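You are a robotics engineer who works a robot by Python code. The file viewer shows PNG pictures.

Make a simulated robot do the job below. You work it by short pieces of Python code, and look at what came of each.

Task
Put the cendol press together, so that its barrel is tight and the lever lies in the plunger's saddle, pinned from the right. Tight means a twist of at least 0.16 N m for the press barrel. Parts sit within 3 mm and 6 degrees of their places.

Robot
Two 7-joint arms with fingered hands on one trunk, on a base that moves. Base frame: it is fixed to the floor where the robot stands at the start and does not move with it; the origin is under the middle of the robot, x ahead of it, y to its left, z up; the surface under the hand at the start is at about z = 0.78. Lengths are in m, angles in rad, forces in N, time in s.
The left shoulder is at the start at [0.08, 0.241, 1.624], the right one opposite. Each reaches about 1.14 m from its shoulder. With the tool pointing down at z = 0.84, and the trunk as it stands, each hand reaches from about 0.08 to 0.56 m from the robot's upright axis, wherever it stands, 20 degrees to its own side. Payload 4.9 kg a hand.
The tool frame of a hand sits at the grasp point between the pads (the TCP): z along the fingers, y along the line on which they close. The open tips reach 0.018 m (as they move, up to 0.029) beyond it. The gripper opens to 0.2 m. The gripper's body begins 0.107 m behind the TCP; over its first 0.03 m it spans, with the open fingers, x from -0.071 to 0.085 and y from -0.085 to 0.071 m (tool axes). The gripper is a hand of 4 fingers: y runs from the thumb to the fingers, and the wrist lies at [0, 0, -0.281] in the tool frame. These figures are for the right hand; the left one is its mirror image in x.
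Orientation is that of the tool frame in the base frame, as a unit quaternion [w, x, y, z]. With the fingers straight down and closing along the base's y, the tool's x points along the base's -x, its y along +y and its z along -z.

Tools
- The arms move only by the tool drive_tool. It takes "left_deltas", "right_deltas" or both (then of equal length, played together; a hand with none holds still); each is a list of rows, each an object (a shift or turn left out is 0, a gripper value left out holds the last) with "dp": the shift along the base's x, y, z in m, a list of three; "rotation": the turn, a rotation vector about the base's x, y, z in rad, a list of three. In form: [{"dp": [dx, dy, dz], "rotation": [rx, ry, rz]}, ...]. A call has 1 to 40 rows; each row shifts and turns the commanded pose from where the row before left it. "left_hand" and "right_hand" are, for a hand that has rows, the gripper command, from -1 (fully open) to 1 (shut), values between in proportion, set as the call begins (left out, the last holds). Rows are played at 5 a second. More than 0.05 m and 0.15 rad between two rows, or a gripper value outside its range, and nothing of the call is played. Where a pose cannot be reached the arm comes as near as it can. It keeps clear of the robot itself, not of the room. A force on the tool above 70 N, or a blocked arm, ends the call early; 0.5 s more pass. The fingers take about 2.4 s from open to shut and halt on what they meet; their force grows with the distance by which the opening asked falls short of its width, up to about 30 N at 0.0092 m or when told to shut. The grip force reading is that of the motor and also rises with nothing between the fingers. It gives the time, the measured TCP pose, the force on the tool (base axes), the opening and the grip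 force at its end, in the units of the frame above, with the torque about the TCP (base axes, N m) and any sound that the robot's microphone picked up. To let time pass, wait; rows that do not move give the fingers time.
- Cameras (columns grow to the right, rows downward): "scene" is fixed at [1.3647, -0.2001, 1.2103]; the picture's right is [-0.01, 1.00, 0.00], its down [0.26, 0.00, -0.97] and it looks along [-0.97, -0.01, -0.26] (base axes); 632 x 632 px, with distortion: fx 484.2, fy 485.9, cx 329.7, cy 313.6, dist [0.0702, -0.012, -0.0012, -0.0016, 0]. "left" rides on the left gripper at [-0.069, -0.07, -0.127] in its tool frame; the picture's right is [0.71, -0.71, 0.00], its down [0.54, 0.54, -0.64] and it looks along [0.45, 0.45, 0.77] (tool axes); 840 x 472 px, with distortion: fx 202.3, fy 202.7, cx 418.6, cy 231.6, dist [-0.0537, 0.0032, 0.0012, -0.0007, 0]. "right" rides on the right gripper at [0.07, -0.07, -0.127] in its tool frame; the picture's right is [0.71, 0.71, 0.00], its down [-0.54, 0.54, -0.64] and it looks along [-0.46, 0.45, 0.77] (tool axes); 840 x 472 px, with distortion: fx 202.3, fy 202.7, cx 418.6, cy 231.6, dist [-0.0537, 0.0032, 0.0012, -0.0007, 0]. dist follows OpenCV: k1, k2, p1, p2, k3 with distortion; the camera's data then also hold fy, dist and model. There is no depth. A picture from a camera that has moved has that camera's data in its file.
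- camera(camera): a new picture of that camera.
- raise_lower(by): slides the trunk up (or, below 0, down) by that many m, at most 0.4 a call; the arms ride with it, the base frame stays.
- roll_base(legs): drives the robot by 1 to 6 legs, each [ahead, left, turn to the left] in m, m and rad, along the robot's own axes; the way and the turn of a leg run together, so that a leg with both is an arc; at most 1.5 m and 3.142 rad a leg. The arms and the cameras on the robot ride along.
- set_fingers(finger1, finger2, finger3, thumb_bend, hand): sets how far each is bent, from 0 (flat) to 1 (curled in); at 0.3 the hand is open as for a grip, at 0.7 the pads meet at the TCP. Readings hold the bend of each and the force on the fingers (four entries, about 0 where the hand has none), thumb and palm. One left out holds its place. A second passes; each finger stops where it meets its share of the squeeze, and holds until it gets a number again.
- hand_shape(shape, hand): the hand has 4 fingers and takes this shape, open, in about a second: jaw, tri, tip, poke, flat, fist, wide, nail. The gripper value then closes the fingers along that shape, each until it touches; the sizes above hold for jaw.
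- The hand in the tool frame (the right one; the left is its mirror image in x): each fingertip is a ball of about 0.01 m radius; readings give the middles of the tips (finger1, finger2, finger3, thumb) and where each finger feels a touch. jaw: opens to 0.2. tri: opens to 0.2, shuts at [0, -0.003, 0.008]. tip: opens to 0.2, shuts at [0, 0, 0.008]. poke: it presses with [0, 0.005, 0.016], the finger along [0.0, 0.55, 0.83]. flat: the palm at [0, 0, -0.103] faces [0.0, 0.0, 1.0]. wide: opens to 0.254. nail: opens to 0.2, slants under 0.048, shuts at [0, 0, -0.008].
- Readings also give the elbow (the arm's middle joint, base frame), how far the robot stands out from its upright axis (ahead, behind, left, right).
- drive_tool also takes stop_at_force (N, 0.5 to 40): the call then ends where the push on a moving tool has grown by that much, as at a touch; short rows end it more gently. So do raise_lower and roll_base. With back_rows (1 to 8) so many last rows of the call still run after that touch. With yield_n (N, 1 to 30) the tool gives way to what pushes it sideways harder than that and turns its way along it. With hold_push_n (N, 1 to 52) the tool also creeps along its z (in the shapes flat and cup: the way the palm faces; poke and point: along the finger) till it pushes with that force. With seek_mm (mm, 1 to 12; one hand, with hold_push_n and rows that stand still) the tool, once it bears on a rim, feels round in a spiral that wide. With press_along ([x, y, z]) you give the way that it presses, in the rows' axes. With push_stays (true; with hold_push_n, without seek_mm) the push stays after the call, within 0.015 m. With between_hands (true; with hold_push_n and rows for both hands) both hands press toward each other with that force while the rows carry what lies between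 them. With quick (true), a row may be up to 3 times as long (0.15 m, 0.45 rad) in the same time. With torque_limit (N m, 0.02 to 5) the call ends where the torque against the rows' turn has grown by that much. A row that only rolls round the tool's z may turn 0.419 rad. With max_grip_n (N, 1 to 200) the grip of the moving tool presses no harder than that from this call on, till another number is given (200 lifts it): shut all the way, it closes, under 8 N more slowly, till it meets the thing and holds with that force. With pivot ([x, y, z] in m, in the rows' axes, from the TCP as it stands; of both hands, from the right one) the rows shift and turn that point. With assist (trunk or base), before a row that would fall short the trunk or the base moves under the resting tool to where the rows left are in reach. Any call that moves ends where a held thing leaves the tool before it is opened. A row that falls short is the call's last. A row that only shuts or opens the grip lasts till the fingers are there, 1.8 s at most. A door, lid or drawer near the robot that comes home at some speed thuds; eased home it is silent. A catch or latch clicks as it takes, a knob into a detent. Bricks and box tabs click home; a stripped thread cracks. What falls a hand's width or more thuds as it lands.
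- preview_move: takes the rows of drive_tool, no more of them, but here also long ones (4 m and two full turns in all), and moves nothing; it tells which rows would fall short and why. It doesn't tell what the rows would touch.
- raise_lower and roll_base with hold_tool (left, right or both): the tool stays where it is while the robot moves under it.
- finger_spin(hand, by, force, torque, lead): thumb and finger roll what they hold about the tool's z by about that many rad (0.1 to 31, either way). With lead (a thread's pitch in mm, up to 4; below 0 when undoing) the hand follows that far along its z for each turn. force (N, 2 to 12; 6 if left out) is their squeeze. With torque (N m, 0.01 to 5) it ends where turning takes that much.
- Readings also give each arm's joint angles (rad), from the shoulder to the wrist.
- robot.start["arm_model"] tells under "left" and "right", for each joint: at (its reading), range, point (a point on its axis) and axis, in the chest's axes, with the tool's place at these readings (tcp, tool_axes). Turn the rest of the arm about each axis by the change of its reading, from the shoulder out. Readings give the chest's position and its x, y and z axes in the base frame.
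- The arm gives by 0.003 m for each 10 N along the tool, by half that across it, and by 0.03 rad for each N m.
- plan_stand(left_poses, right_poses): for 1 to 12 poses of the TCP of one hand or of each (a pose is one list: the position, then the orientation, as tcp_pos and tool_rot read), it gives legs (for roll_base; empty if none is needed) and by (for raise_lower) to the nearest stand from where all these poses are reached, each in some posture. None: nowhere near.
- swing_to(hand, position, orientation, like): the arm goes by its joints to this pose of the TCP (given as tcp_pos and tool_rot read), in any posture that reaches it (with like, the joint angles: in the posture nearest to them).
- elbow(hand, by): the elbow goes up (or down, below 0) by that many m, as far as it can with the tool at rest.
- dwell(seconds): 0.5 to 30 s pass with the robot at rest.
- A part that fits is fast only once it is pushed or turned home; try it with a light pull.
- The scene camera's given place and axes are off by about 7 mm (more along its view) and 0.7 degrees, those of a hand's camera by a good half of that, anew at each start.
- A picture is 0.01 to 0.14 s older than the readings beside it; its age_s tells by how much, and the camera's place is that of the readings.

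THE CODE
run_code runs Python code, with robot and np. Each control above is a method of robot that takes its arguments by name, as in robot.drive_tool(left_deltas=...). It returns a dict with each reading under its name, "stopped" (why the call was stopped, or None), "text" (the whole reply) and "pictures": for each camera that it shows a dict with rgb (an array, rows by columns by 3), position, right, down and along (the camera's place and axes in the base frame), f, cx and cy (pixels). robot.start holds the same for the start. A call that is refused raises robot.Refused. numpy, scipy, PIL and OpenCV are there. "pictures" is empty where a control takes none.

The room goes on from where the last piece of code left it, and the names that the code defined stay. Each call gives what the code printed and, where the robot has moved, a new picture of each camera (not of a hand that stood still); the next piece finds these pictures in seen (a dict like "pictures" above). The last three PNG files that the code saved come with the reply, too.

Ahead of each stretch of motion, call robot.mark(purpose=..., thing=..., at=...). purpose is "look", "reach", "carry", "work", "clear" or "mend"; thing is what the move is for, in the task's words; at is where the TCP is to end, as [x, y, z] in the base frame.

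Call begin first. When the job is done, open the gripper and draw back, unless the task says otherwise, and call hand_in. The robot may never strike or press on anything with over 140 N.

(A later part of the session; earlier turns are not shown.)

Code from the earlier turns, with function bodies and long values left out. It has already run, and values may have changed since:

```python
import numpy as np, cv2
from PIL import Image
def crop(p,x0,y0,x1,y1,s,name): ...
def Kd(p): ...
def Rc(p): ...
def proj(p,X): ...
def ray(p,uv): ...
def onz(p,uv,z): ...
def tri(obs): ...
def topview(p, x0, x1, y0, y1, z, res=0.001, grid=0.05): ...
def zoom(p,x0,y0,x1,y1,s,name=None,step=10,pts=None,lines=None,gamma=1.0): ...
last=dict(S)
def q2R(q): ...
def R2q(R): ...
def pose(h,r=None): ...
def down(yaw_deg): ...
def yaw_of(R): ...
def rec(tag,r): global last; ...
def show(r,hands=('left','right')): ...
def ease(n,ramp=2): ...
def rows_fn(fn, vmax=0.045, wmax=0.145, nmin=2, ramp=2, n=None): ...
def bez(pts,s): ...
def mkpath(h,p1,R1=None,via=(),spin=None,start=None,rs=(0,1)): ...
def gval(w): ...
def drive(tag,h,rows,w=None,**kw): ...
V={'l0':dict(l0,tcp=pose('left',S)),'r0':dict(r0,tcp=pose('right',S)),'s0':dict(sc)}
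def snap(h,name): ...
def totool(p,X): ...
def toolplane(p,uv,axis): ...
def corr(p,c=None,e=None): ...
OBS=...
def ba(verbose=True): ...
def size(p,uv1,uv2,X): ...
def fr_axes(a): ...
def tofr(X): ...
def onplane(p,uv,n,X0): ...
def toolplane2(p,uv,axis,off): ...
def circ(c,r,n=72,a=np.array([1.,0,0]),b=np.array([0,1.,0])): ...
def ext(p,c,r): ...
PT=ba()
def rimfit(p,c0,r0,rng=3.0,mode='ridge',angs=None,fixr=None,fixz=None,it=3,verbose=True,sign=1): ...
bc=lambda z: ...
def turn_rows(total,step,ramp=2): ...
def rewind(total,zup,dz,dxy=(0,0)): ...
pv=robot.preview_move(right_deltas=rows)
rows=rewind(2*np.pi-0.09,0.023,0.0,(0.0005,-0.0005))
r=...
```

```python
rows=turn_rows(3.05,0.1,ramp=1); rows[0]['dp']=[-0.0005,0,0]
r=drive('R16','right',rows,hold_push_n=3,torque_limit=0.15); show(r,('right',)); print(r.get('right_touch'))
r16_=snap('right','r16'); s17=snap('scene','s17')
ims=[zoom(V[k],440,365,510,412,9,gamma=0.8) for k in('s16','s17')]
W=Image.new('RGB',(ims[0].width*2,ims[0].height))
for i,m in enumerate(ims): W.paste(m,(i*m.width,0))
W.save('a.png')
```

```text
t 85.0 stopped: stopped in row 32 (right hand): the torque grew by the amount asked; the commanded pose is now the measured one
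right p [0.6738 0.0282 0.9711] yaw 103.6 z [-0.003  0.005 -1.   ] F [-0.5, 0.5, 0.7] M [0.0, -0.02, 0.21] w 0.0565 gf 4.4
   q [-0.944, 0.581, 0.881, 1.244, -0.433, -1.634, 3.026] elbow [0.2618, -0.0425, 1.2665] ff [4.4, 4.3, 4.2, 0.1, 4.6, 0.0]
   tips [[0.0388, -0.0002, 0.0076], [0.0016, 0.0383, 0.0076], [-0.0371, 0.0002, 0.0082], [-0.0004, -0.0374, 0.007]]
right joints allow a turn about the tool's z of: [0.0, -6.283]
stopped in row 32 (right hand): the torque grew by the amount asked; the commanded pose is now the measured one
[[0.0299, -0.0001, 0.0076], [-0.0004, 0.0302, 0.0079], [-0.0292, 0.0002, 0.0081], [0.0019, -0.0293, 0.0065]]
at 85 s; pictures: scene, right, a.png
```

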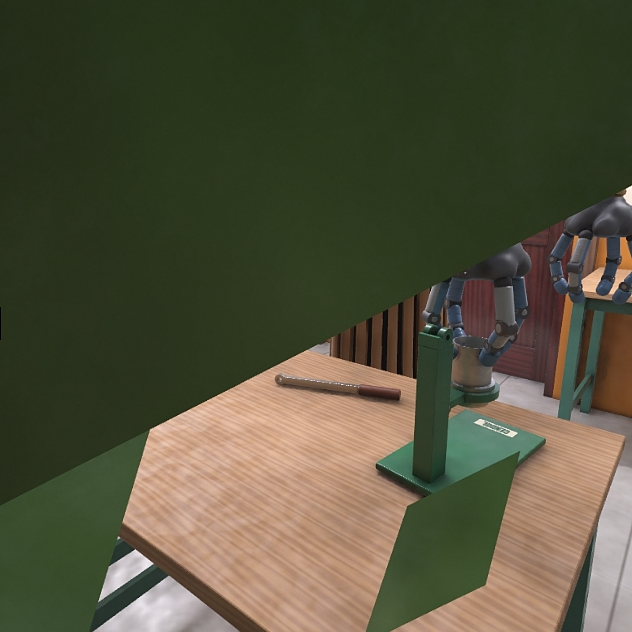

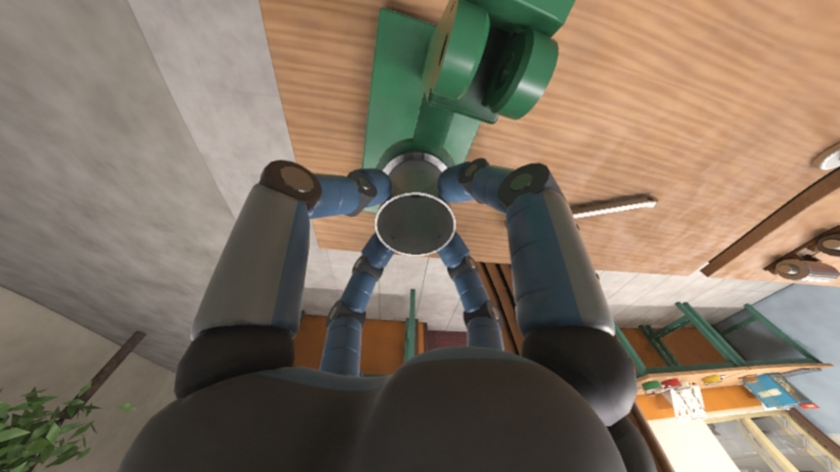

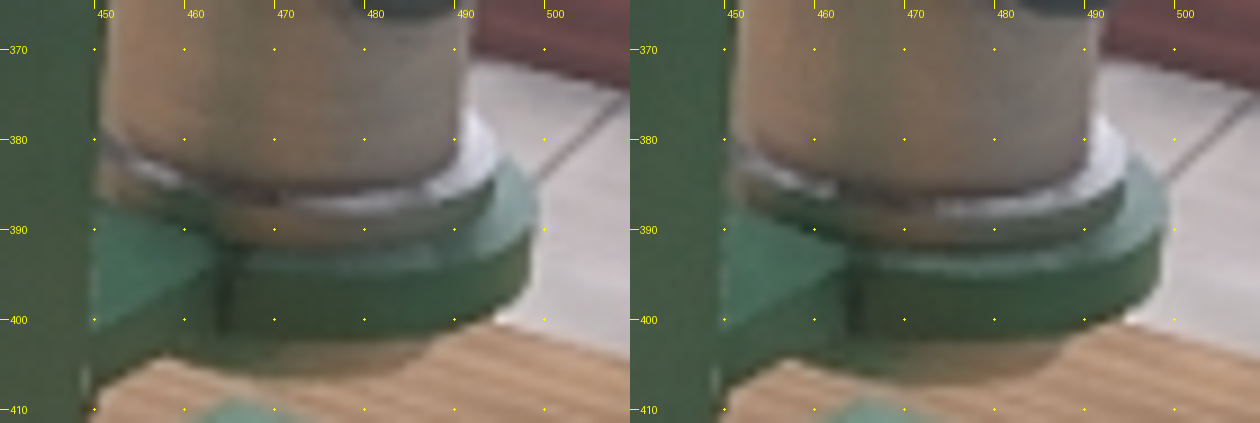

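```python
robot.mark(purpose='work',thing='press barrel',at=[0.6738,0.0282,0.971])
rows=[{'rotation':[0,0,-0.012]}]*7+[{}]*2
r=drive('R17','right',rows,torque_limit=0.09); show(r,('right',)); print(r.get('right_touch'),r.get('right_mean force'))
```

```text
t 88.2 stopped: None
right p [0.6739 0.0279 0.9711] yaw 99.1 z [-0.006  0.005 -1.   ] F [-0.5, -1.5, 3.0] M [-0.05, 0.02, 0.26] w 0.0563 gf 4.9
   q [-1.035, 0.663, 1.101, 1.243, -0.576, -1.583, 3.012] elbow [0.2602, -0.011, 1.2849] ff [4.6, 4.6, 4.6, 0.0, 4.1, 0.0]
   tips [[0.0385, 0.0003, 0.008], [0.0003, 0.0386, 0.0083], [-0.0371, 0.0002, 0.0082], [-0.0009, -0.0375, 0.0078]]
right joints allow a turn about the tool's z of: [0.175, -6.283]
[[0.0293, 0.0013, 0.0081], [-0.0014, 0.0298, 0.0089], [-0.0292, -0.001, 0.008], [0.0005, -0.029, 0.008]] [-1.01, -0.64, 2.68]
at 88 s; pictures: scene, right
```

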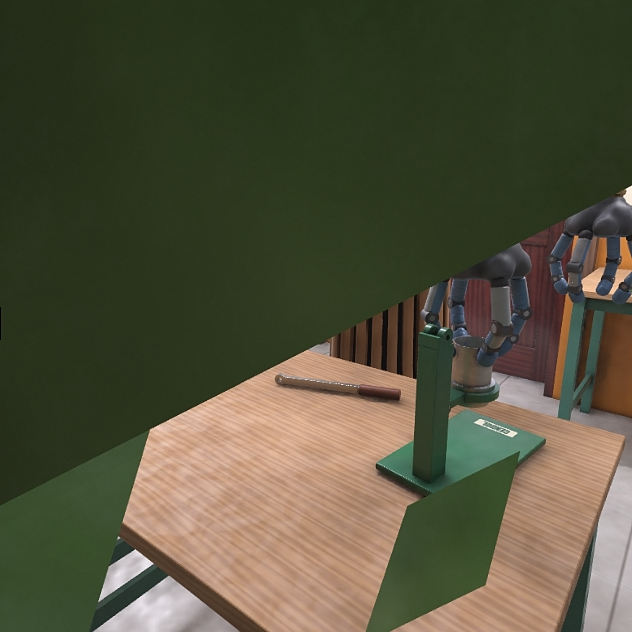

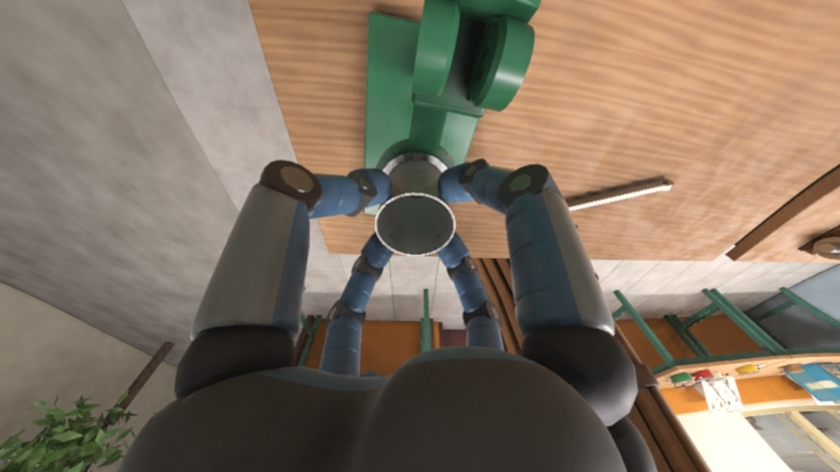

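```python
for i in range(2):
    r=rec('dw',robot.dwell(seconds=0.5)); print(r['right_moment'],r['right_contact_force'])
r17_=snap('right','r17'); s18=snap('scene','s18')
zoom(V['r6'],405,0,515,120,9,'a.png',gamma=0.7)
zoom(V['r8'],520,105,645,225,9,'b.png',gamma=0.7)
zoom(V['r15'],370,285,430,352,16,'c.png',gamma=0.6)
```

```text
[-0.04, 0.06, 0.28] [-0.9, -1.1, 3.6]
[-0.03, 0.03, 0.25] [-0.9, -0.9, 3.1]
at 89 s; pictures: scene, a.png, b.png, c.png
```

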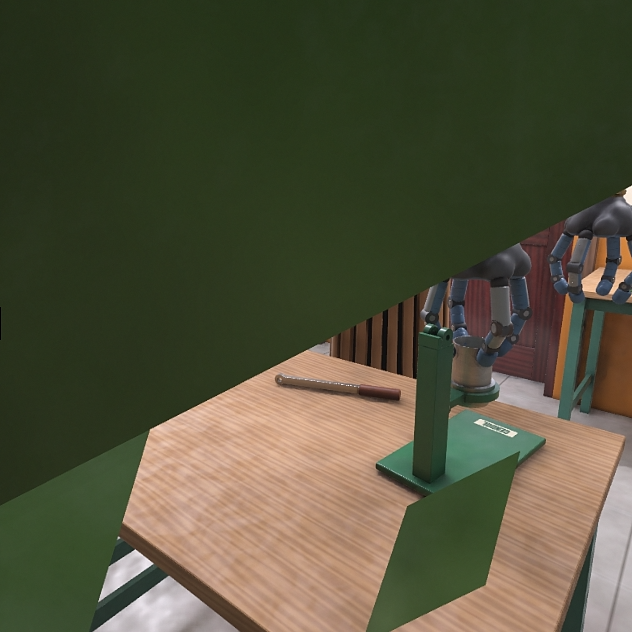

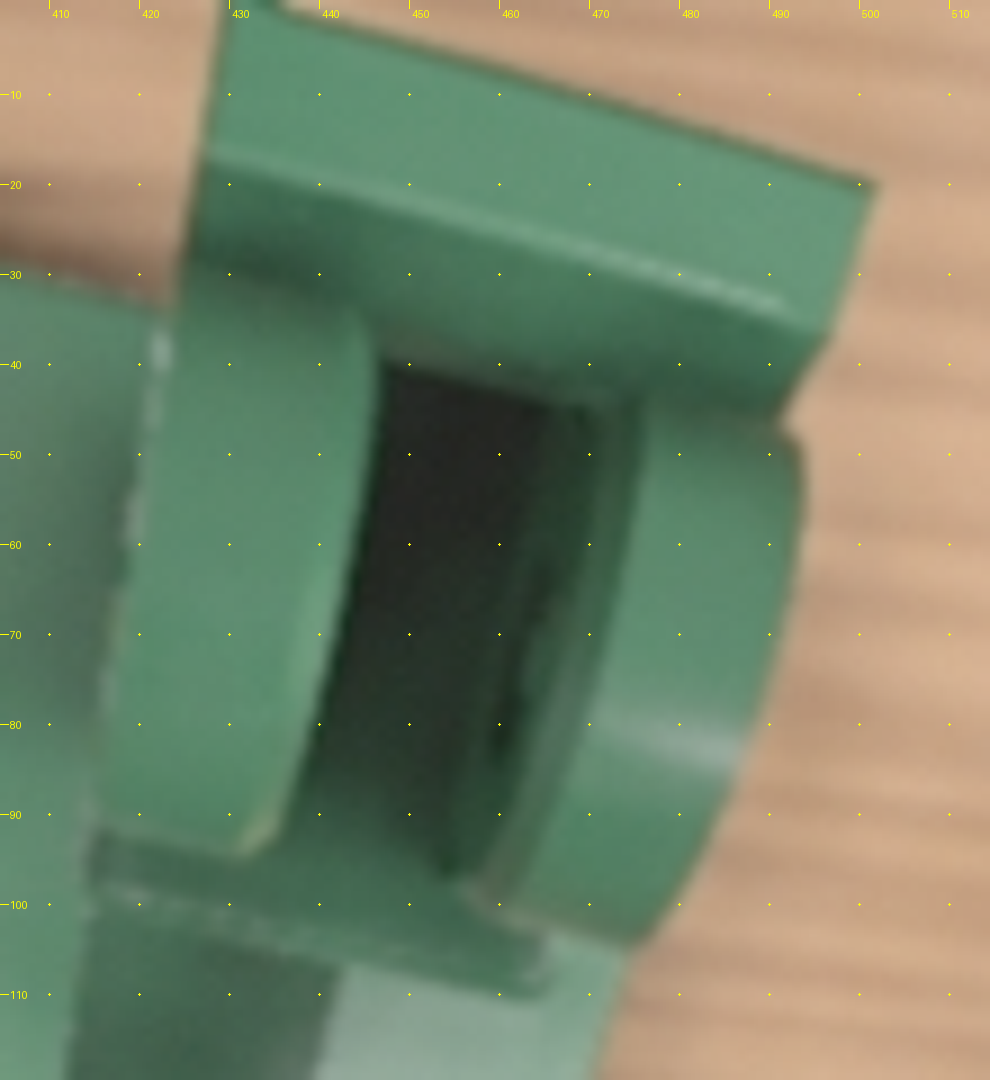

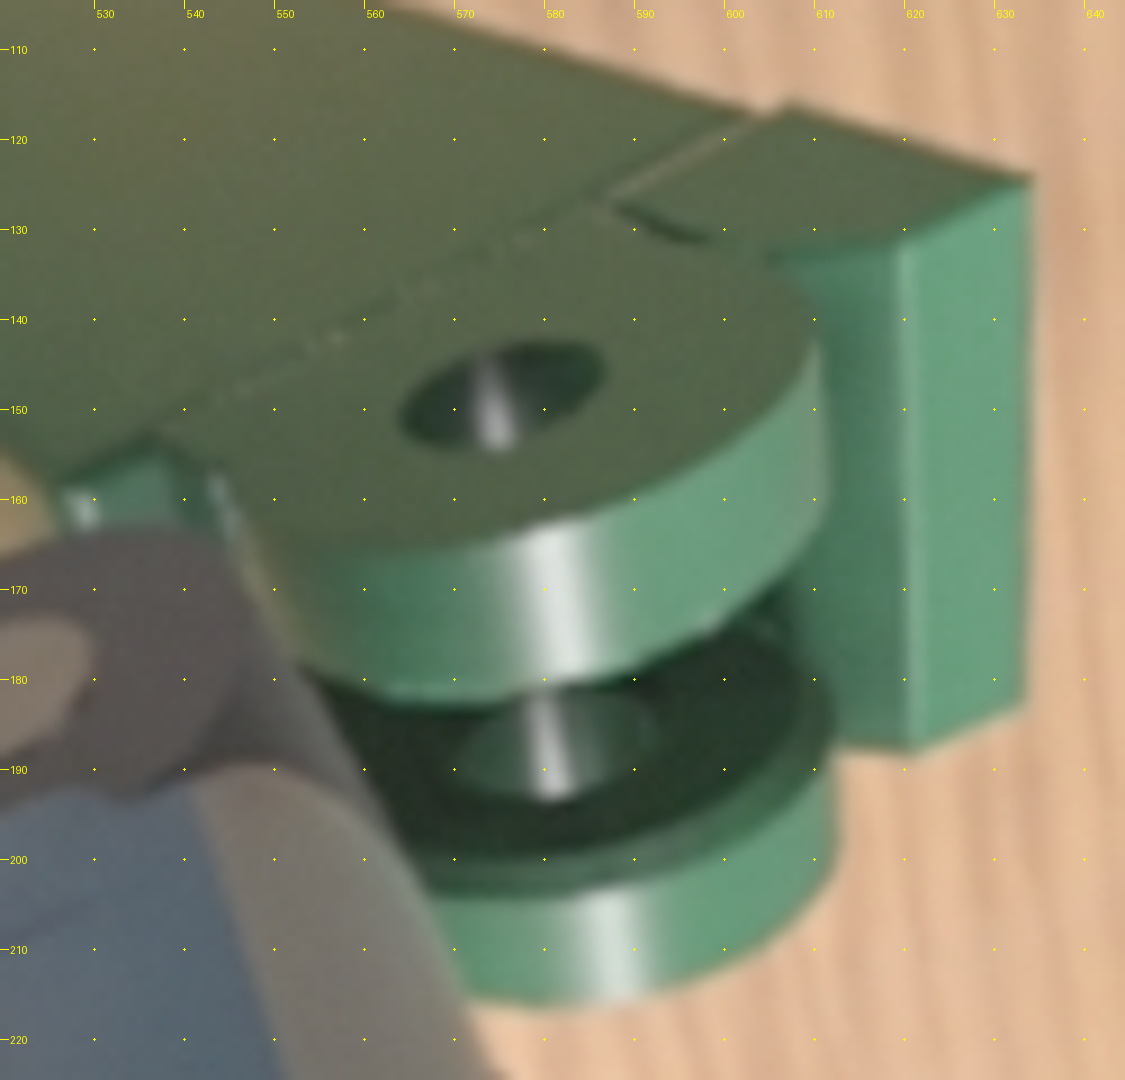

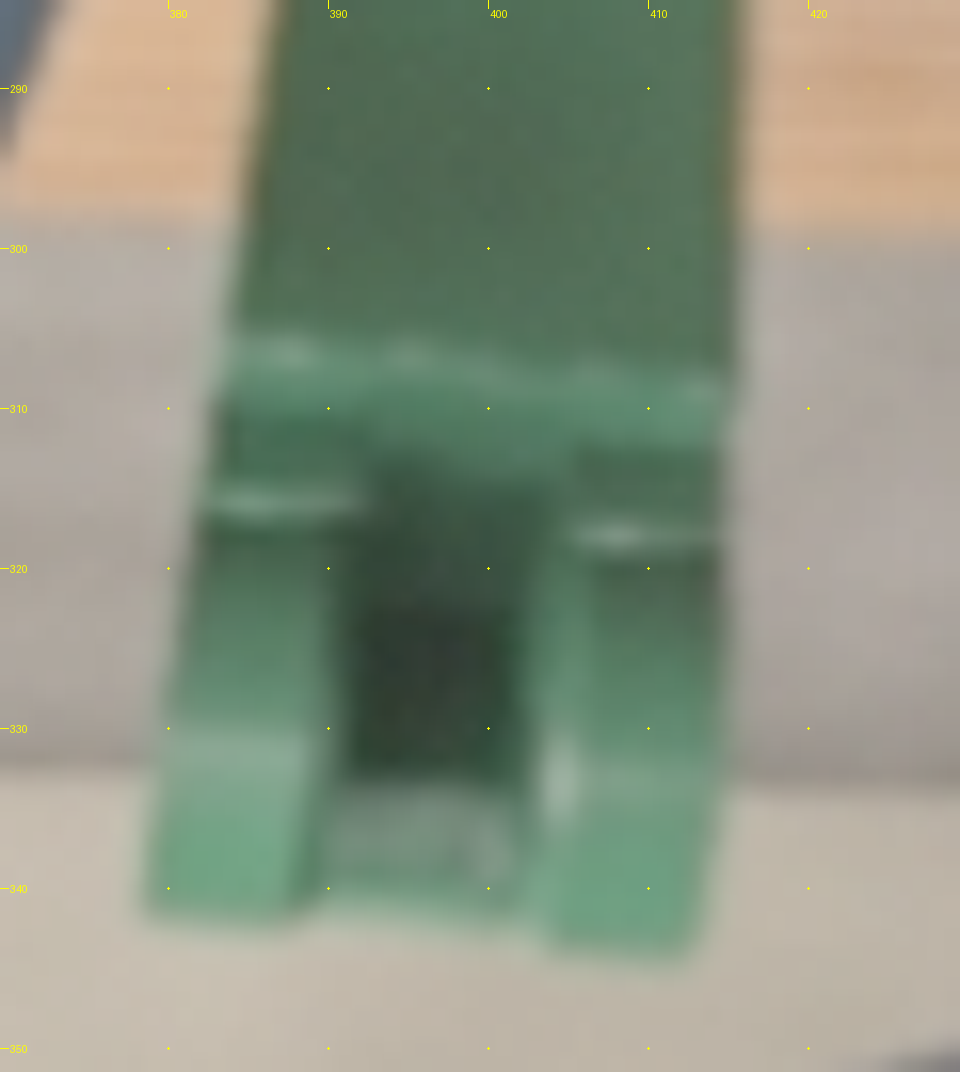

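```python
c0=corr(V['r0']); c2=corr(V['l2']); D=PT['disc']
print('disc',D)
print('axis px l2',[(z,proj(c2,[D[0],D[1],z])[0].round(1).tolist()) for z in (0.88,0.89,0.9,0.91,0.92)])
for z in (0.89,0.9,0.91,0.92):
    A=onz(c0,[(497.5,7.5),(518.5,21.5),(520.3,17),(499.5,3)],z); dd=A[1]-A[0]
    print(z,(A[:2].mean(0)-D).round(4),np.degrees(np.arctan2(dd[1],dd[0])).round(1),np.linalg.norm(dd).round(4),np.linalg.norm(A[2]-A[1]).round(4))
zoom(V['r15'],0,180,170,300,7,'a.png',gamma=0.8)
```

```text
disc [ 0.29858152 -0.63607505  0.79825726]
axis px l2 [(0.88, [428.5, 357.7]), (0.89, [428.5, 362.1]), (0.9, [428.6, 366.7]), (0.91, [428.7, 371.4]), (0.92, [428.8, 376.2])]
0.89 [0.0025 0.009  0.0917] 112.7 0.0261 0.0038
0.9 [0.0059 0.008  0.1017] 112.7 0.0252 0.0036
0.91 [0.0093 0.0069 0.1117] 112.7 0.0243 0.0035
0.92 [0.0128 0.0058 0.1217] 112.7 0.0234 0.0034
at 89 s; pictures: a.png
```

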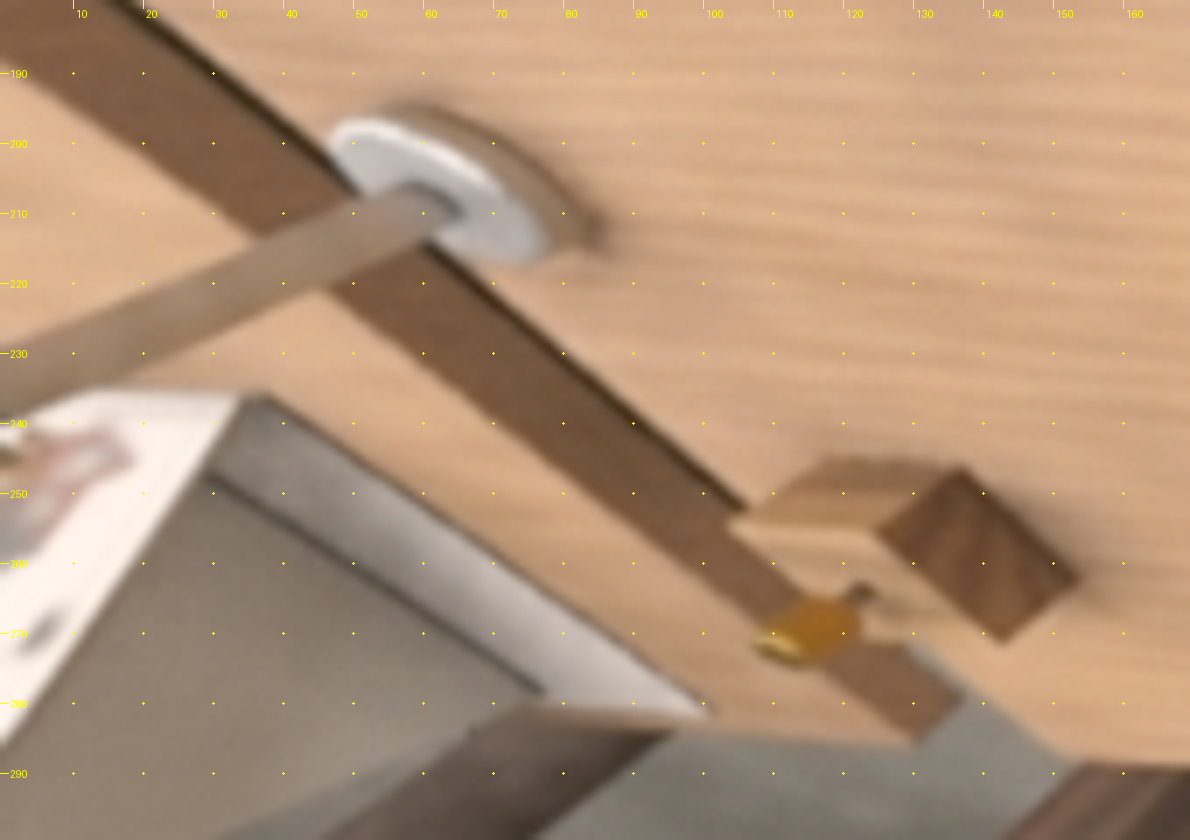

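```python
p0,R0=pose('right'); BARREL=p0.copy()
robot.mark(purpose='clear',thing='press barrel',at=[0.674,0.027,1.02])
up=[{}]+[{'dp':[0,0,z]} for z in(0.008,0.016,0.022)]
f=mkpath('right',[0.2986,-0.636,0.975],down(202.7),via=[[0.665,0.02,1.11],[0.33,-0.58,1.08]],start=(p0+[0,0,0.046],R0),rs=(0.05,0.95))
rows=rows_fn(f,vmax=0.049,ramp=2)
pv=robot.preview_move(right_deltas=up+rows+[{'dp':[0,0,-0.033]}]*2); print(len(rows),pv['text'])
if 'every row is in reach' in pv['text']:
    r=drive('R18','right',up,w=0.072); show(r,('right',))
    r18_=snap('right','r18'); s19=snap('scene','s19')
    robot.mark(purpose='reach',thing='plunger',at=[0.2986,-0.636,0.915])
    f=mkpath('right',[0.2986,-0.636,0.975],down(202.7),via=[[0.665,0.02,1.11],[0.33,-0.58,1.08]],rs=(0.05,0.95))
    r=drive('R19','right',rows_fn(f,vmax=0.049,ramp=2)); show(r,('right',))
    r19_=snap('right','r19')
    zoom(r19_,355,110,475,250,8,'a.png',gamma=1.0)
```

```text
25 every row is in reach
right fingertips at the last pose, as now bent (base frame): [[0.333, -0.622, 0.9], [0.313, -0.671, 0.899], [0.264, -0.649, 0.901], [0.285, -0.602, 0.901]]
t 91.3 stopped: None
right p [0.673  0.029  1.0162] yaw 98.8 z [-0.003  0.005 -1.   ] F [-0.3, -0.5, -0.5] M [-0.02, 0.02, 0.01] w 0.0723 gf 0.0
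   q [-1.112, 0.759, 1.246, 1.344, -0.703, -1.621, 2.922] elbow [0.2564, 0.0237, 1.3077] ff [0.1, 0.0, 0.0, 0.0, 0.0, 0.1]
   tips [[0.0463, -0.0001, 0.0091], [-0.0003, 0.0464, 0.0082], [-0.0451, -0.0013, 0.008], [-0.0003, -0.0456, 0.0084]]
right joints allow a turn about the tool's z of: [0.175, -6.283]
t 97.4 stopped: None
right p [ 0.302  -0.6368  0.9755] yaw -157.3 z [-0.002 -0.002 -1.   ] F [0.4, 0.9, 0.4] M [0.04, -0.04, 0.02] w 0.072 gf 0.1
   q [-0.34, 0.356, 1.698, 1.855, -0.365, -1.792, -0.278] elbow [0.2369, -0.2286, 1.202] ff [0.1, 0.0, 0.0, 0.0, 0.1, 0.0]
   tips [[0.0463, -0.0001, 0.0091], [-0.0006, 0.0448, 0.008], [-0.0449, 0.0, 0.0082], [-0.0003, -0.0456, 0.0084]]
right joints allow a turn about the tool's z of: [4.363, -2.967]
at 97 s; pictures: scene, right, a.png
```

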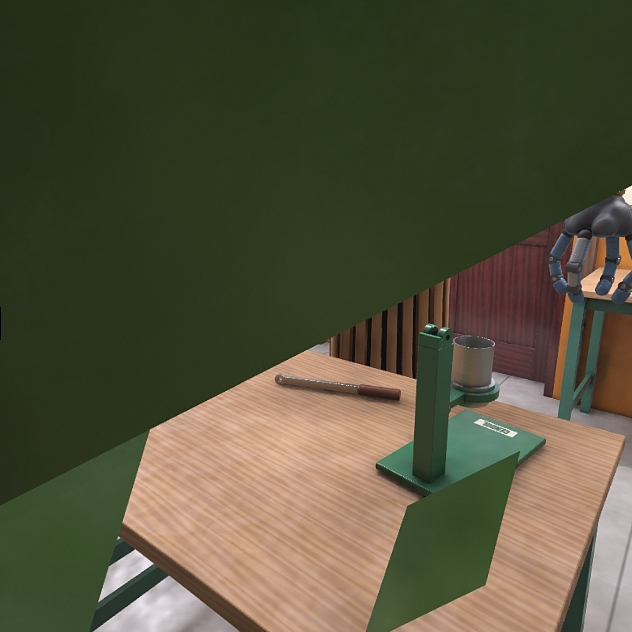

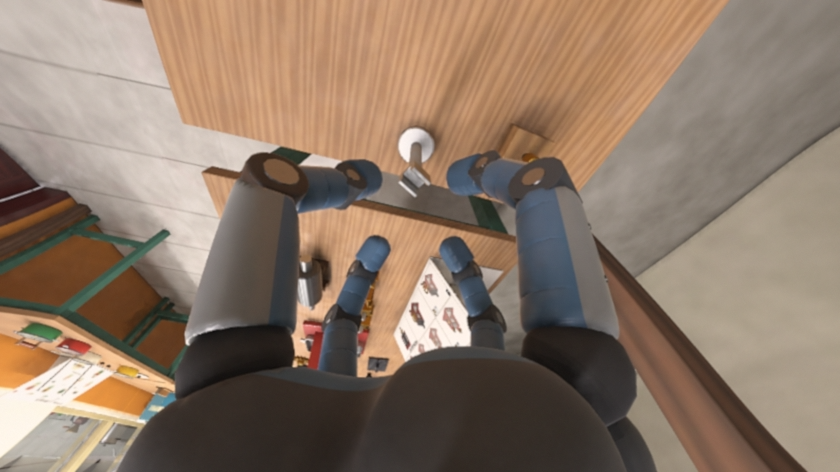

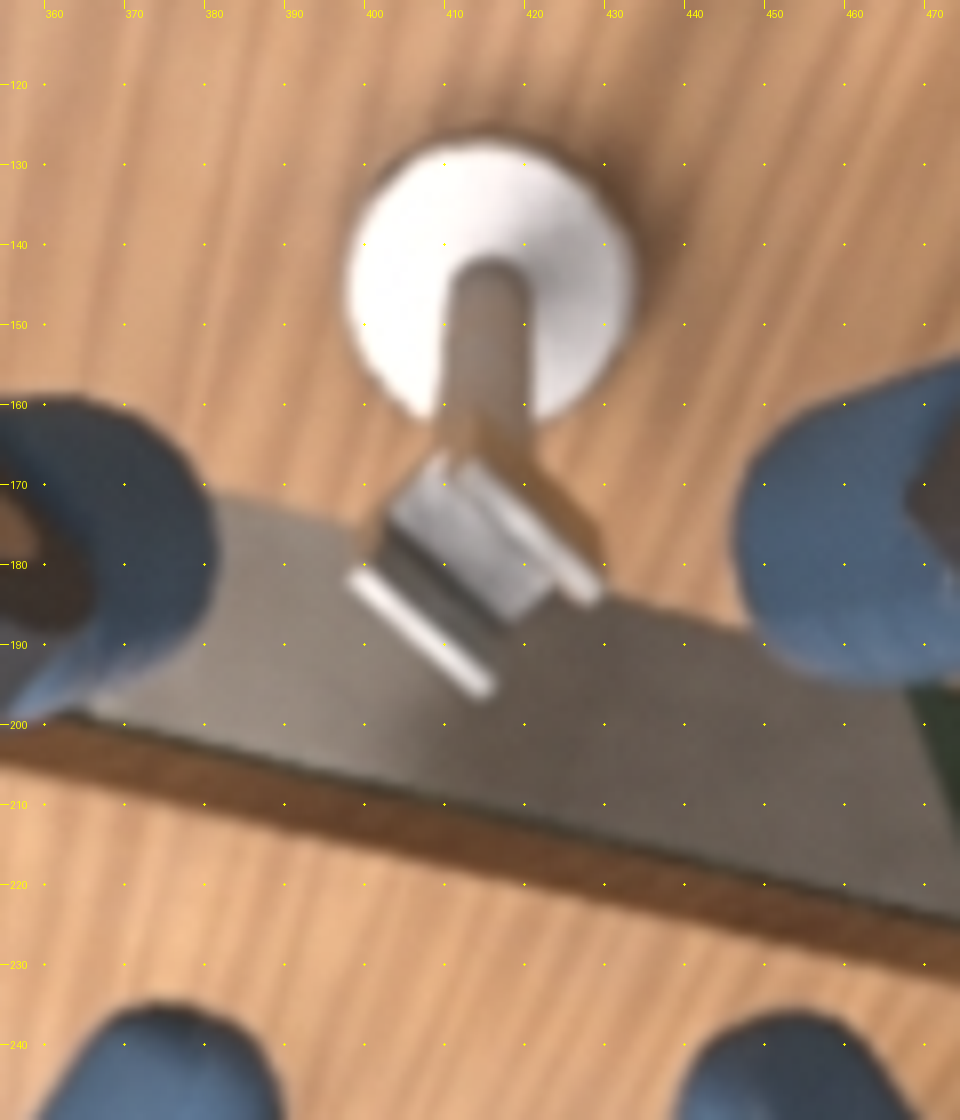

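```python
c=corr(r19_); c0=corr(V['r0'])
for a,b in (((414.3,166.8),(518.5,21.5)),((430,183.5),(497.3,7.3)),((412,168.7),(520.3,17))):
    print(tri([(c,a),(c0,b)]))
print('disc',tri([(c,(415.8,145.3)),(c0,(483,20.5)),(corr(V['r15']),(61.5,207))]))
xd=rimfit(c,[0.2986,-0.636,0.799],0.026,mode='step',sign=-1,fixz=0.7985,angs=np.arange(67.7-130,67.7+130,4))
for z in (0.914,0.918,0.922):
    A=onz(c,[(412,168.7),(414.3,166.8),(430,183.5),(428,185.5),(397.5,182),(400,179.8),(416.8,195.3),(414.5,197.2)],z)
    e=(A[:2].mean(0)+A[4:6].mean(0)-A[2:4].mean(0)-A[6:].mean(0))/2; a=np.arctan2(e[1],e[0]); n=np.array([np.sin(a),-np.cos(a),0]); m=A.mean(0)
    print(z,'ctr',m.round(4),'dir',np.degrees(a).round(1),'len',np.linalg.norm(e).round(4),'lat',((A-m)@n).round(4))
for z in (0.9,0.904,0.908):
    F=onz(c,[(403,173.5),(418,187.7)],z); print(z,((F-[xd[0],xd[1],z])@n).round(4),((F-[xd[0],xd[1],z])@(e/np.linalg.norm(e))).round(4))
```

```text
(array([ 0.30775486, -0.61810885,  0.91551865]), [0.0025, 0.0025])
(array([ 0.3161111 , -0.6403786 ,  0.91473602]), [0.0019, 0.0019])
(array([ 0.30450385, -0.6196029 ,  0.91420605]), [0.0027, 0.0027])
disc (array([ 0.29934481, -0.63277236,  0.79825541]), [0.0049, 0.0027, 0.004])
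circle [ 0.303  -0.6323  0.7985  0.0254] n 65 med res 0.11
0.914 ctr [ 0.3033 -0.633   0.914 ] dir 110.6 len 0.0242 lat [ 0.0086  0.0116  0.0112  0.0082 -0.0119 -0.0083 -0.008  -0.0114]
0.918 ctr [ 0.3041 -0.6312  0.918 ] dir 110.6 len 0.0237 lat [ 0.0085  0.0114  0.011   0.0081 -0.0117 -0.0081 -0.0079 -0.0112]
0.922 ctr [ 0.305  -0.6294  0.922 ] dir 110.6 len 0.0232 lat [ 0.0083  0.0111  0.0107  0.0079 -0.0114 -0.008  -0.0077 -0.0109]
0.9 [-0.0064 -0.0061] [ 0.0102 -0.0128]
0.904 [-0.005  -0.0047] [ 0.0113 -0.0113]
0.908 [-0.0035 -0.0032] [ 0.0123 -0.0098]
at 97 s; pictures: none, as the robot has not moved
```

```python
zoom(r19_,485,110,570,175,12,'a.png',gamma=0.8,pts=proj(c,[PT['blockN'],PT['blockW'],PT['pintop']]))
t,R=r19_['tcp']; print('cam in tool',{k:totool(V[k],V[k]['position']).round(4).tolist() for k in V if k[0]=='r'})
c15=corr(V['r15'])
zoom(V['r15'],355,10,510,170,6,'b.png',gamma=0.8,pts=proj(c15,[PT[k] for k in('plateFR','plateFL','lFR','lBR','lFL','lBL')]))
print(proj(c15,[PT[k] for k in('disc','pintop','blockN','blockW')]).round(1))
print(last['text'])
```

```text
cam in tool {'r0': [0.0709, -0.0689, -0.1269], 'r1': [0.0688, -0.0702, -0.1271], 'r2': [0.0703, -0.0695, -0.1275], 'r3': [0.0701, -0.0695, -0.1275], 'r4': [0.069, -0.0691, -0.1262], 'r5': [0.0686, -0.0698, -0.1278], 'r6': [0.0683, -0.0691, -0.1275], 'r7': [0.0703, -0.0709, -0.1295], 'r8': [0.0691, -0.0692, -0.1274], 'r9': [0.068, -0.0701, -0.1293], 'r10': [0.0688, -0.0705, -0.127], 'r12': [0.071, -0.0703, -0.125], 'r15': [0.0686, -0.0695, -0.1269], 'r16': [0.07, -0.0697, -0.1275], 'r17': [0.0694, -0.07, -0.1265], 'r18': [0.0701, -0.0689, -0.1269], 'r19': [0.0697, -0.0696, -0.1269]}
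[[ 63.7 208.8]
 [112.3 273.6]
 [124.5 256.7]
 [104.  255.7]]
time_s: 97.4
left_tcp_pos: [0.4184, 0.3299, 1.0017]
left_tool_rot: [0.001, 0.9, -0.437, 0.003]
left_contact_force: [0.3, -0.4, 0.3]
left_moment: [0.01, -0.02, 0.0]
left_grip_width: 0.0797
left_grasp_force: 0.0
left_shape: jaw
left_bend: [0.54, 0.54, 0.54, 0.54]
left_finger forces: [0.1, 0.0, 0.0, 0.1, 0.1, 0.0]
left_fingertips: [[-0.0502, 0.0004, 0.0076], [0.0003, 0.0506, 0.0083], [0.0501, -0.0005, 0.0072], [-0.0001, -0.05, 0.0085]]
left_joint angles: [0.267, -0.215, 0.0, 2.136, 0.009, -1.92, -2.74]
left_elbow: [0.0272, 0.2265, 1.1784]
right_tcp_pos: [0.302, -0.6368, 0.9755]
right_tool_rot: [0.001, 0.98, 0.197, -0.001]
right_contact_force: [0.4, 0.9, 0.4]
right_moment: [0.04, -0.04, 0.02]
right_grip_width: 0.072
right_grasp_force: 0.1
right_shape: jaw
right_bend: [0.55, 0.56, 0.56, 0.55]
right_finger forces: [0.1, 0.0, 0.0, 0.0, 0.1, 0.0]
right_fingertips: [[0.0463, -0.0001, 0.0091], [-0.0006, 0.0448, 0.008], [-0.0449, 0.0, 0.0082], [-0.0003, -0.0456, 0.0084]]
right_joint angles: [-0.34, 0.356, 1.698, 1.855, -0.365, -1.792, -0.278]
right_elbow: [0.2369, -0.2286, 1.202]
right joints allow a turn about the tool's z of: [4.363, -2.967]
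trunk travel left (down, up): [-0.643, 0.197]
robot x, y, heading: [0.0006, -0.0015, 0.001]
stands out: [0.503, 0.3, 0.458, 0.728]
chest position: [0.0029, -0.0011, 1.6247]
chest axes: [[1.0, 0.0, -0.0022], [0.0, 1.0, 0.0006], [0.0022, -0.0006, 1.0]]
at 97 s; pictures: a.png, b.png
```

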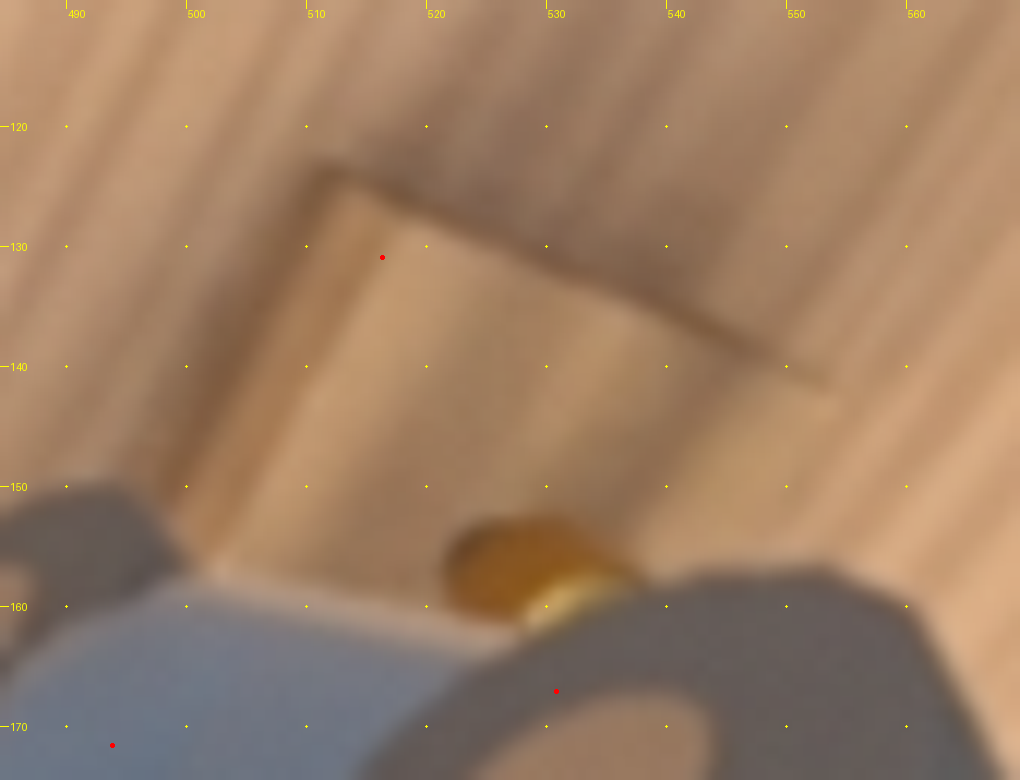

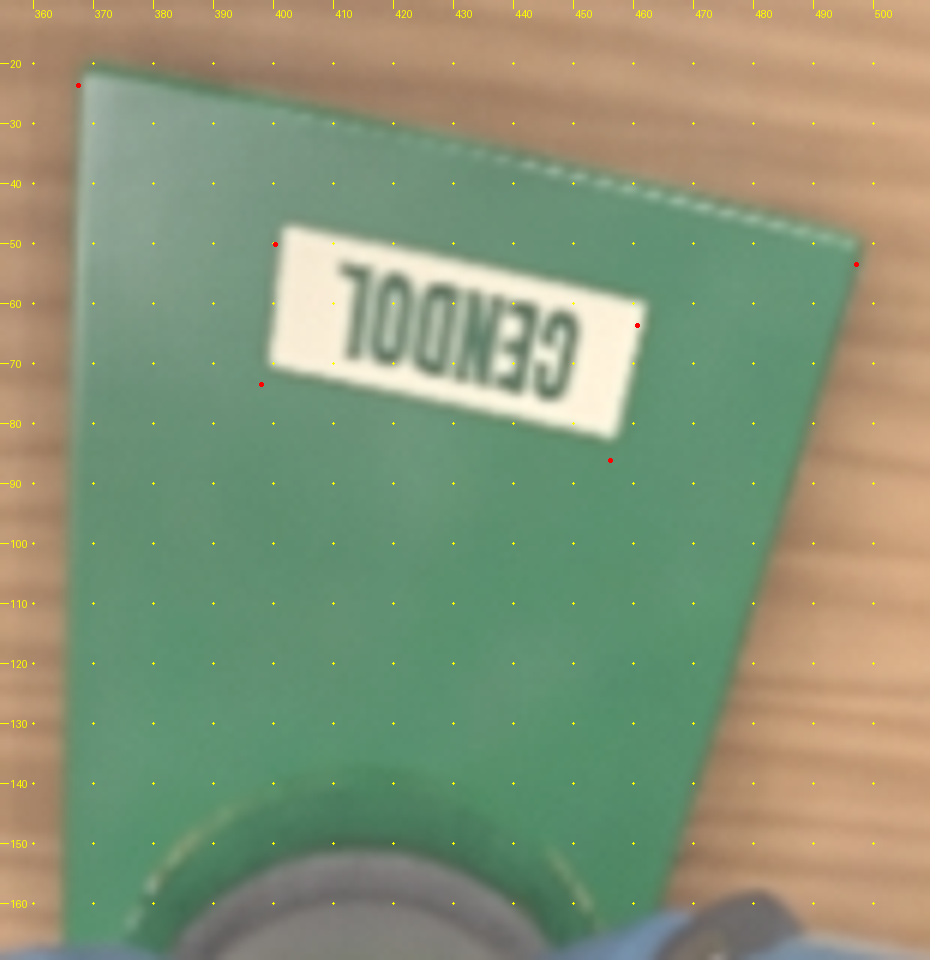

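```python
def add(v,**kw):
    for k,uv in kw.items(): OBS.setdefault(k,{})[v]=uv
add('r15',plateFR=(368,21.5),plateFL=(497.7,50.3),lFR=(401.5,46.7),lFL=(462.5,59.7),lBL=(457.3,82.7),lBR=(399,70),disc=(61.5,207),pintop=(111.3,272.3),blockN=(125,255),blockW=(103,254.3))
add('r19',blockN=(517,127.3),disc=(415.8,145.3),sadA1=(414.3,166.8),sadA2=(430,183.5))
add('r0',sadA1=(518.5,21.5),sadA2=(497.3,7.3))
add('r5',plateBR=(439.5,7.5))
add('r6',plateBL=(375.7,23),backtopR=(502.3,20.3))
add('r8',backtopL=(634.3,124.8),backtopR=(633.3,182.7))
del OBS['barreltop']; del OBS['hendtop']; del OBS['eyefar']
PT=ba()
c=corr(r19_)
xd=rimfit(c,[0.301,-0.634,0.799],0.026,mode='step',sign=-1,fixz=0.7985,angs=np.arange(67.7-130,67.7+130,4))
for z in (0.914,0.918):
    A=onz(c,[(412,168.7),(414.3,166.8),(430,183.5),(428,185.5),(397.5,182),(400,179.8),(416.8,195.3),(414.5,197.2)],z)
    e=(A[:2].mean(0)+A[4:6].mean(0)-A[2:4].mean(0)-A[6:].mean(0))/2; a=np.arctan2(e[1],e[0]); n=np.array([np.sin(a),-np.cos(a),0]); m=A.mean(0)
    print(z,'ctr',m.round(4),'dir',np.degrees(a).round(1),'len',np.linalg.norm(e).round(4))
zoom(V['r8'],225,15,520,190,4.5,'a.png',gamma=0.8,pts=proj(corr(V['r8']),[PT[k] for k in('plateBL','plateFL','tableFL','lFL')]))
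```

```text
left [-2.3  2.   3.6] [-0.21 -0.26 -0.44]
right [3.6 2.6 1.8] [ 0.05  0.2  -0.17]
scene [ 2.7  0.5 -6.1] [-0.3   0.89 -0.07]
plateFR [0.5326 0.0673 0.8002] {'s0': [-0.2, 0.0], 'l0': [0.1, 0.0], 'l1': [-0.7, 0.4], 'r15': [0.0, -0.3]}
plateBR [ 0.713  -0.1204  0.7982] {'s0': [-0.3, -0.0], 'l0': [-0.4, -0.0], 'l1': [-0.2, -0.1], 'r1': [-0.0, 0.2], 'l7': [-0.1, -0.1], 'r5': [0.1, 0.1]}
plateFL [0.638  0.1695 0.7999] {'s0': [-0.1, -0.2], 'l0': [0.1, -0.5], 'l1': [-0.1, -0.3], 'r15': [0.4, -0.0]}
lFR [0.5715 0.082  0.8009] {'s0': [0.6, -0.2], 'l0': [0.5, -0.1], 'l1': [-0.2, 0.3], 'r1': [-0.0, -0.3], 'r15': [-0.1, -0.0]}
lBR [0.5867 0.0657 0.801 ] {'s0': [0.1, 0.2], 'l0': [0.2, 0.1], 'l1': [0.2, 0.3], 'r15': [-0.1, 0.1]}
lFL [0.6221 0.1312 0.8012] {'s0': [0.7, -0.0], 'l0': [-0.1, 0.3], 'l1': [-0.2, -0.2], 'r15': [-0.3, 0.1]}
lBL [0.6384 0.1149 0.8017] {'s0': [0.1, -0.0], 'l1': [0.1, -0.1], 'r15': [-0.1, 0.1]}
backtopR [ 0.746  -0.0716  1.0166] {'s0': [-0.1, 0.4], 'l0': [-0.0, -0.1], 'l1': [0.5, 0.6], 'r6': [-0.0, -0.3], 'r8': [-0.2, 0.4]}
backtopL [ 0.7686 -0.0502  1.0165] {'s0': [0.0, -0.3], 'l0': [0.3, 0.1], 'r8': [0.1, -0.1]}
ring [0.6738 0.0248 0.9111] {'s0': [0.7, 0.0], 'l0': [0.7, 0.1], 'l1': [-0.9, 0.4]}
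tableFL [0.602  0.3228 0.7849] {'s0': [-0.2, 0.2], 'l0': [-0.3, -0.1], 'l1': [0.3, 0.1]}
disc [ 0.3012 -0.6344  0.7991] {'r0': [-0.4, 0.4], 'l0': [-0.3, 0.7], 'l2': [0.2, 0.9], 'l7': [0.5, 0.9], 'r15': [0.6, 0.7], 'r19': [-0.8, 1.3]}
hend [ 0.441  -0.0736  0.797 ] {'s0': [-1.3, -0.2], 'l0': [0.0, -0.9], 'l1': [0.1, -0.1], 'l2': [-0.2, -0.5]}
eye [ 0.3645 -0.3247  0.7965] {'s0': [0.8, -0.4], 'l2': [-0.1, 0.2], 'r0': [-0.8, -0.4]}
hstart [ 0.4176 -0.1518  0.8082] {'l2': [0.2, -0.5], 'l3': [0.7, 0.1], 'l4': [-0.5, 0.1], 'l1': [0.4, -0.2], 's0': [-0.3, 0.2]}
plateBL [ 0.8197 -0.0172  0.7965] {'r1': [-0.1, -0.2], 'l0': [-0.4, 0.0], 'r6': [0.2, 0.1]}
pintop [ 0.4429 -0.6966  0.8481] {'r0': [0.2, -0.1], 'l7': [0.2, 0.1], 'r15': [0.2, 0.2]}
blockN [ 0.4389 -0.6551  0.8171] {'r0': [-0.0, -0.4], 'l7': [-0.1, -0.7], 'r15': [-0.4, -0.1], 'r19': [0.6, -0.2]}
blockW [ 0.4013 -0.7006  0.8201] {'r0': [0.2, -0.1], 'l7': [0.2, 0.0], 'r15': [0.1, 0.1]}
sadA1 [ 0.3087 -0.6183  0.9187] {'r19': [-0.5, 0.5], 'r0': [-0.3, 0.4]}
sadA2 [ 0.3172 -0.6401  0.9178] {'r19': [0.1, -0.1], 'r0': [0.1, -0.1]}
circle [ 0.3021 -0.6344  0.7985  0.0254] n 65 med res 0.1
0.914 ctr [ 0.3022 -0.6349  0.914 ] dir 110.7 len 0.0242
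0.918 ctr [ 0.303  -0.6331  0.918 ] dir 110.7 len 0.0236
at 97 s; pictures: a.png
```

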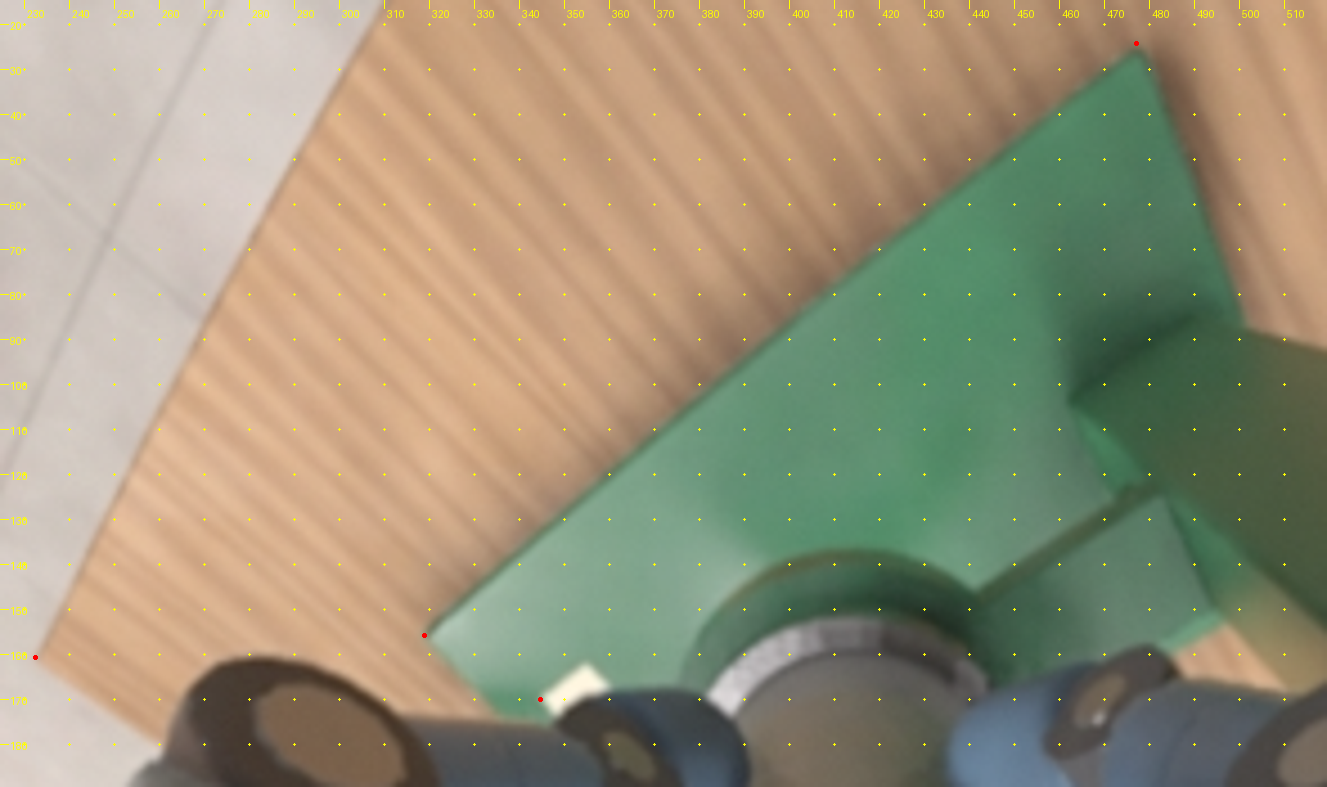

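```python
robot.mark(purpose='reach',thing='plunger',at=[0.3022,-0.6344,0.910])
f=mkpath('right',[0.3022,-0.6344,0.9105],down(200.7),via=[[0.3022,-0.6344,0.945]])
r=drive('R20','right',rows_fn(f,vmax=0.018),w=0.05); show(r,('right',))
r20_=snap('right','r20'); c=corr(r20_)
xd=rimfit(c,[0.302,-0.6344,0.799],0.0254,mode='step',sign=-1,fixz=0.7985,angs=np.arange(67.7-100,67.7+100,4))
zoom(r20_,355,125,475,265,8,'a.png',gamma=1.0)
```

```text
t 98.9 stopped: None
right p [ 0.3002 -0.6353  0.9121] yaw -159.5 z [-0.001  0.006 -1.   ] F [0.3, -1.0, -0.4] M [-0.02, 0.01, -0.01] w 0.0512 gf 0.1
   q [-0.365, 0.356, 1.775, 1.719, -0.347, -1.644, -0.234] elbow [0.2322, -0.2242, 1.2042] ff [0.0, 0.0, 0.1, 0.1, 0.1, 0.1]
   tips [[0.0344, -0.0003, 0.0073], [0.0001, 0.0336, 0.0075], [-0.0335, 0.0008, 0.0084], [-0.0004, -0.0348, 0.0076]]
right joints allow a turn about the tool's z of: [4.189, -3.142]
circle [ 0.3015 -0.6342  0.7985  0.0254] n 50 med res 0.19
at 99 s; pictures: scene, right, a.png
```

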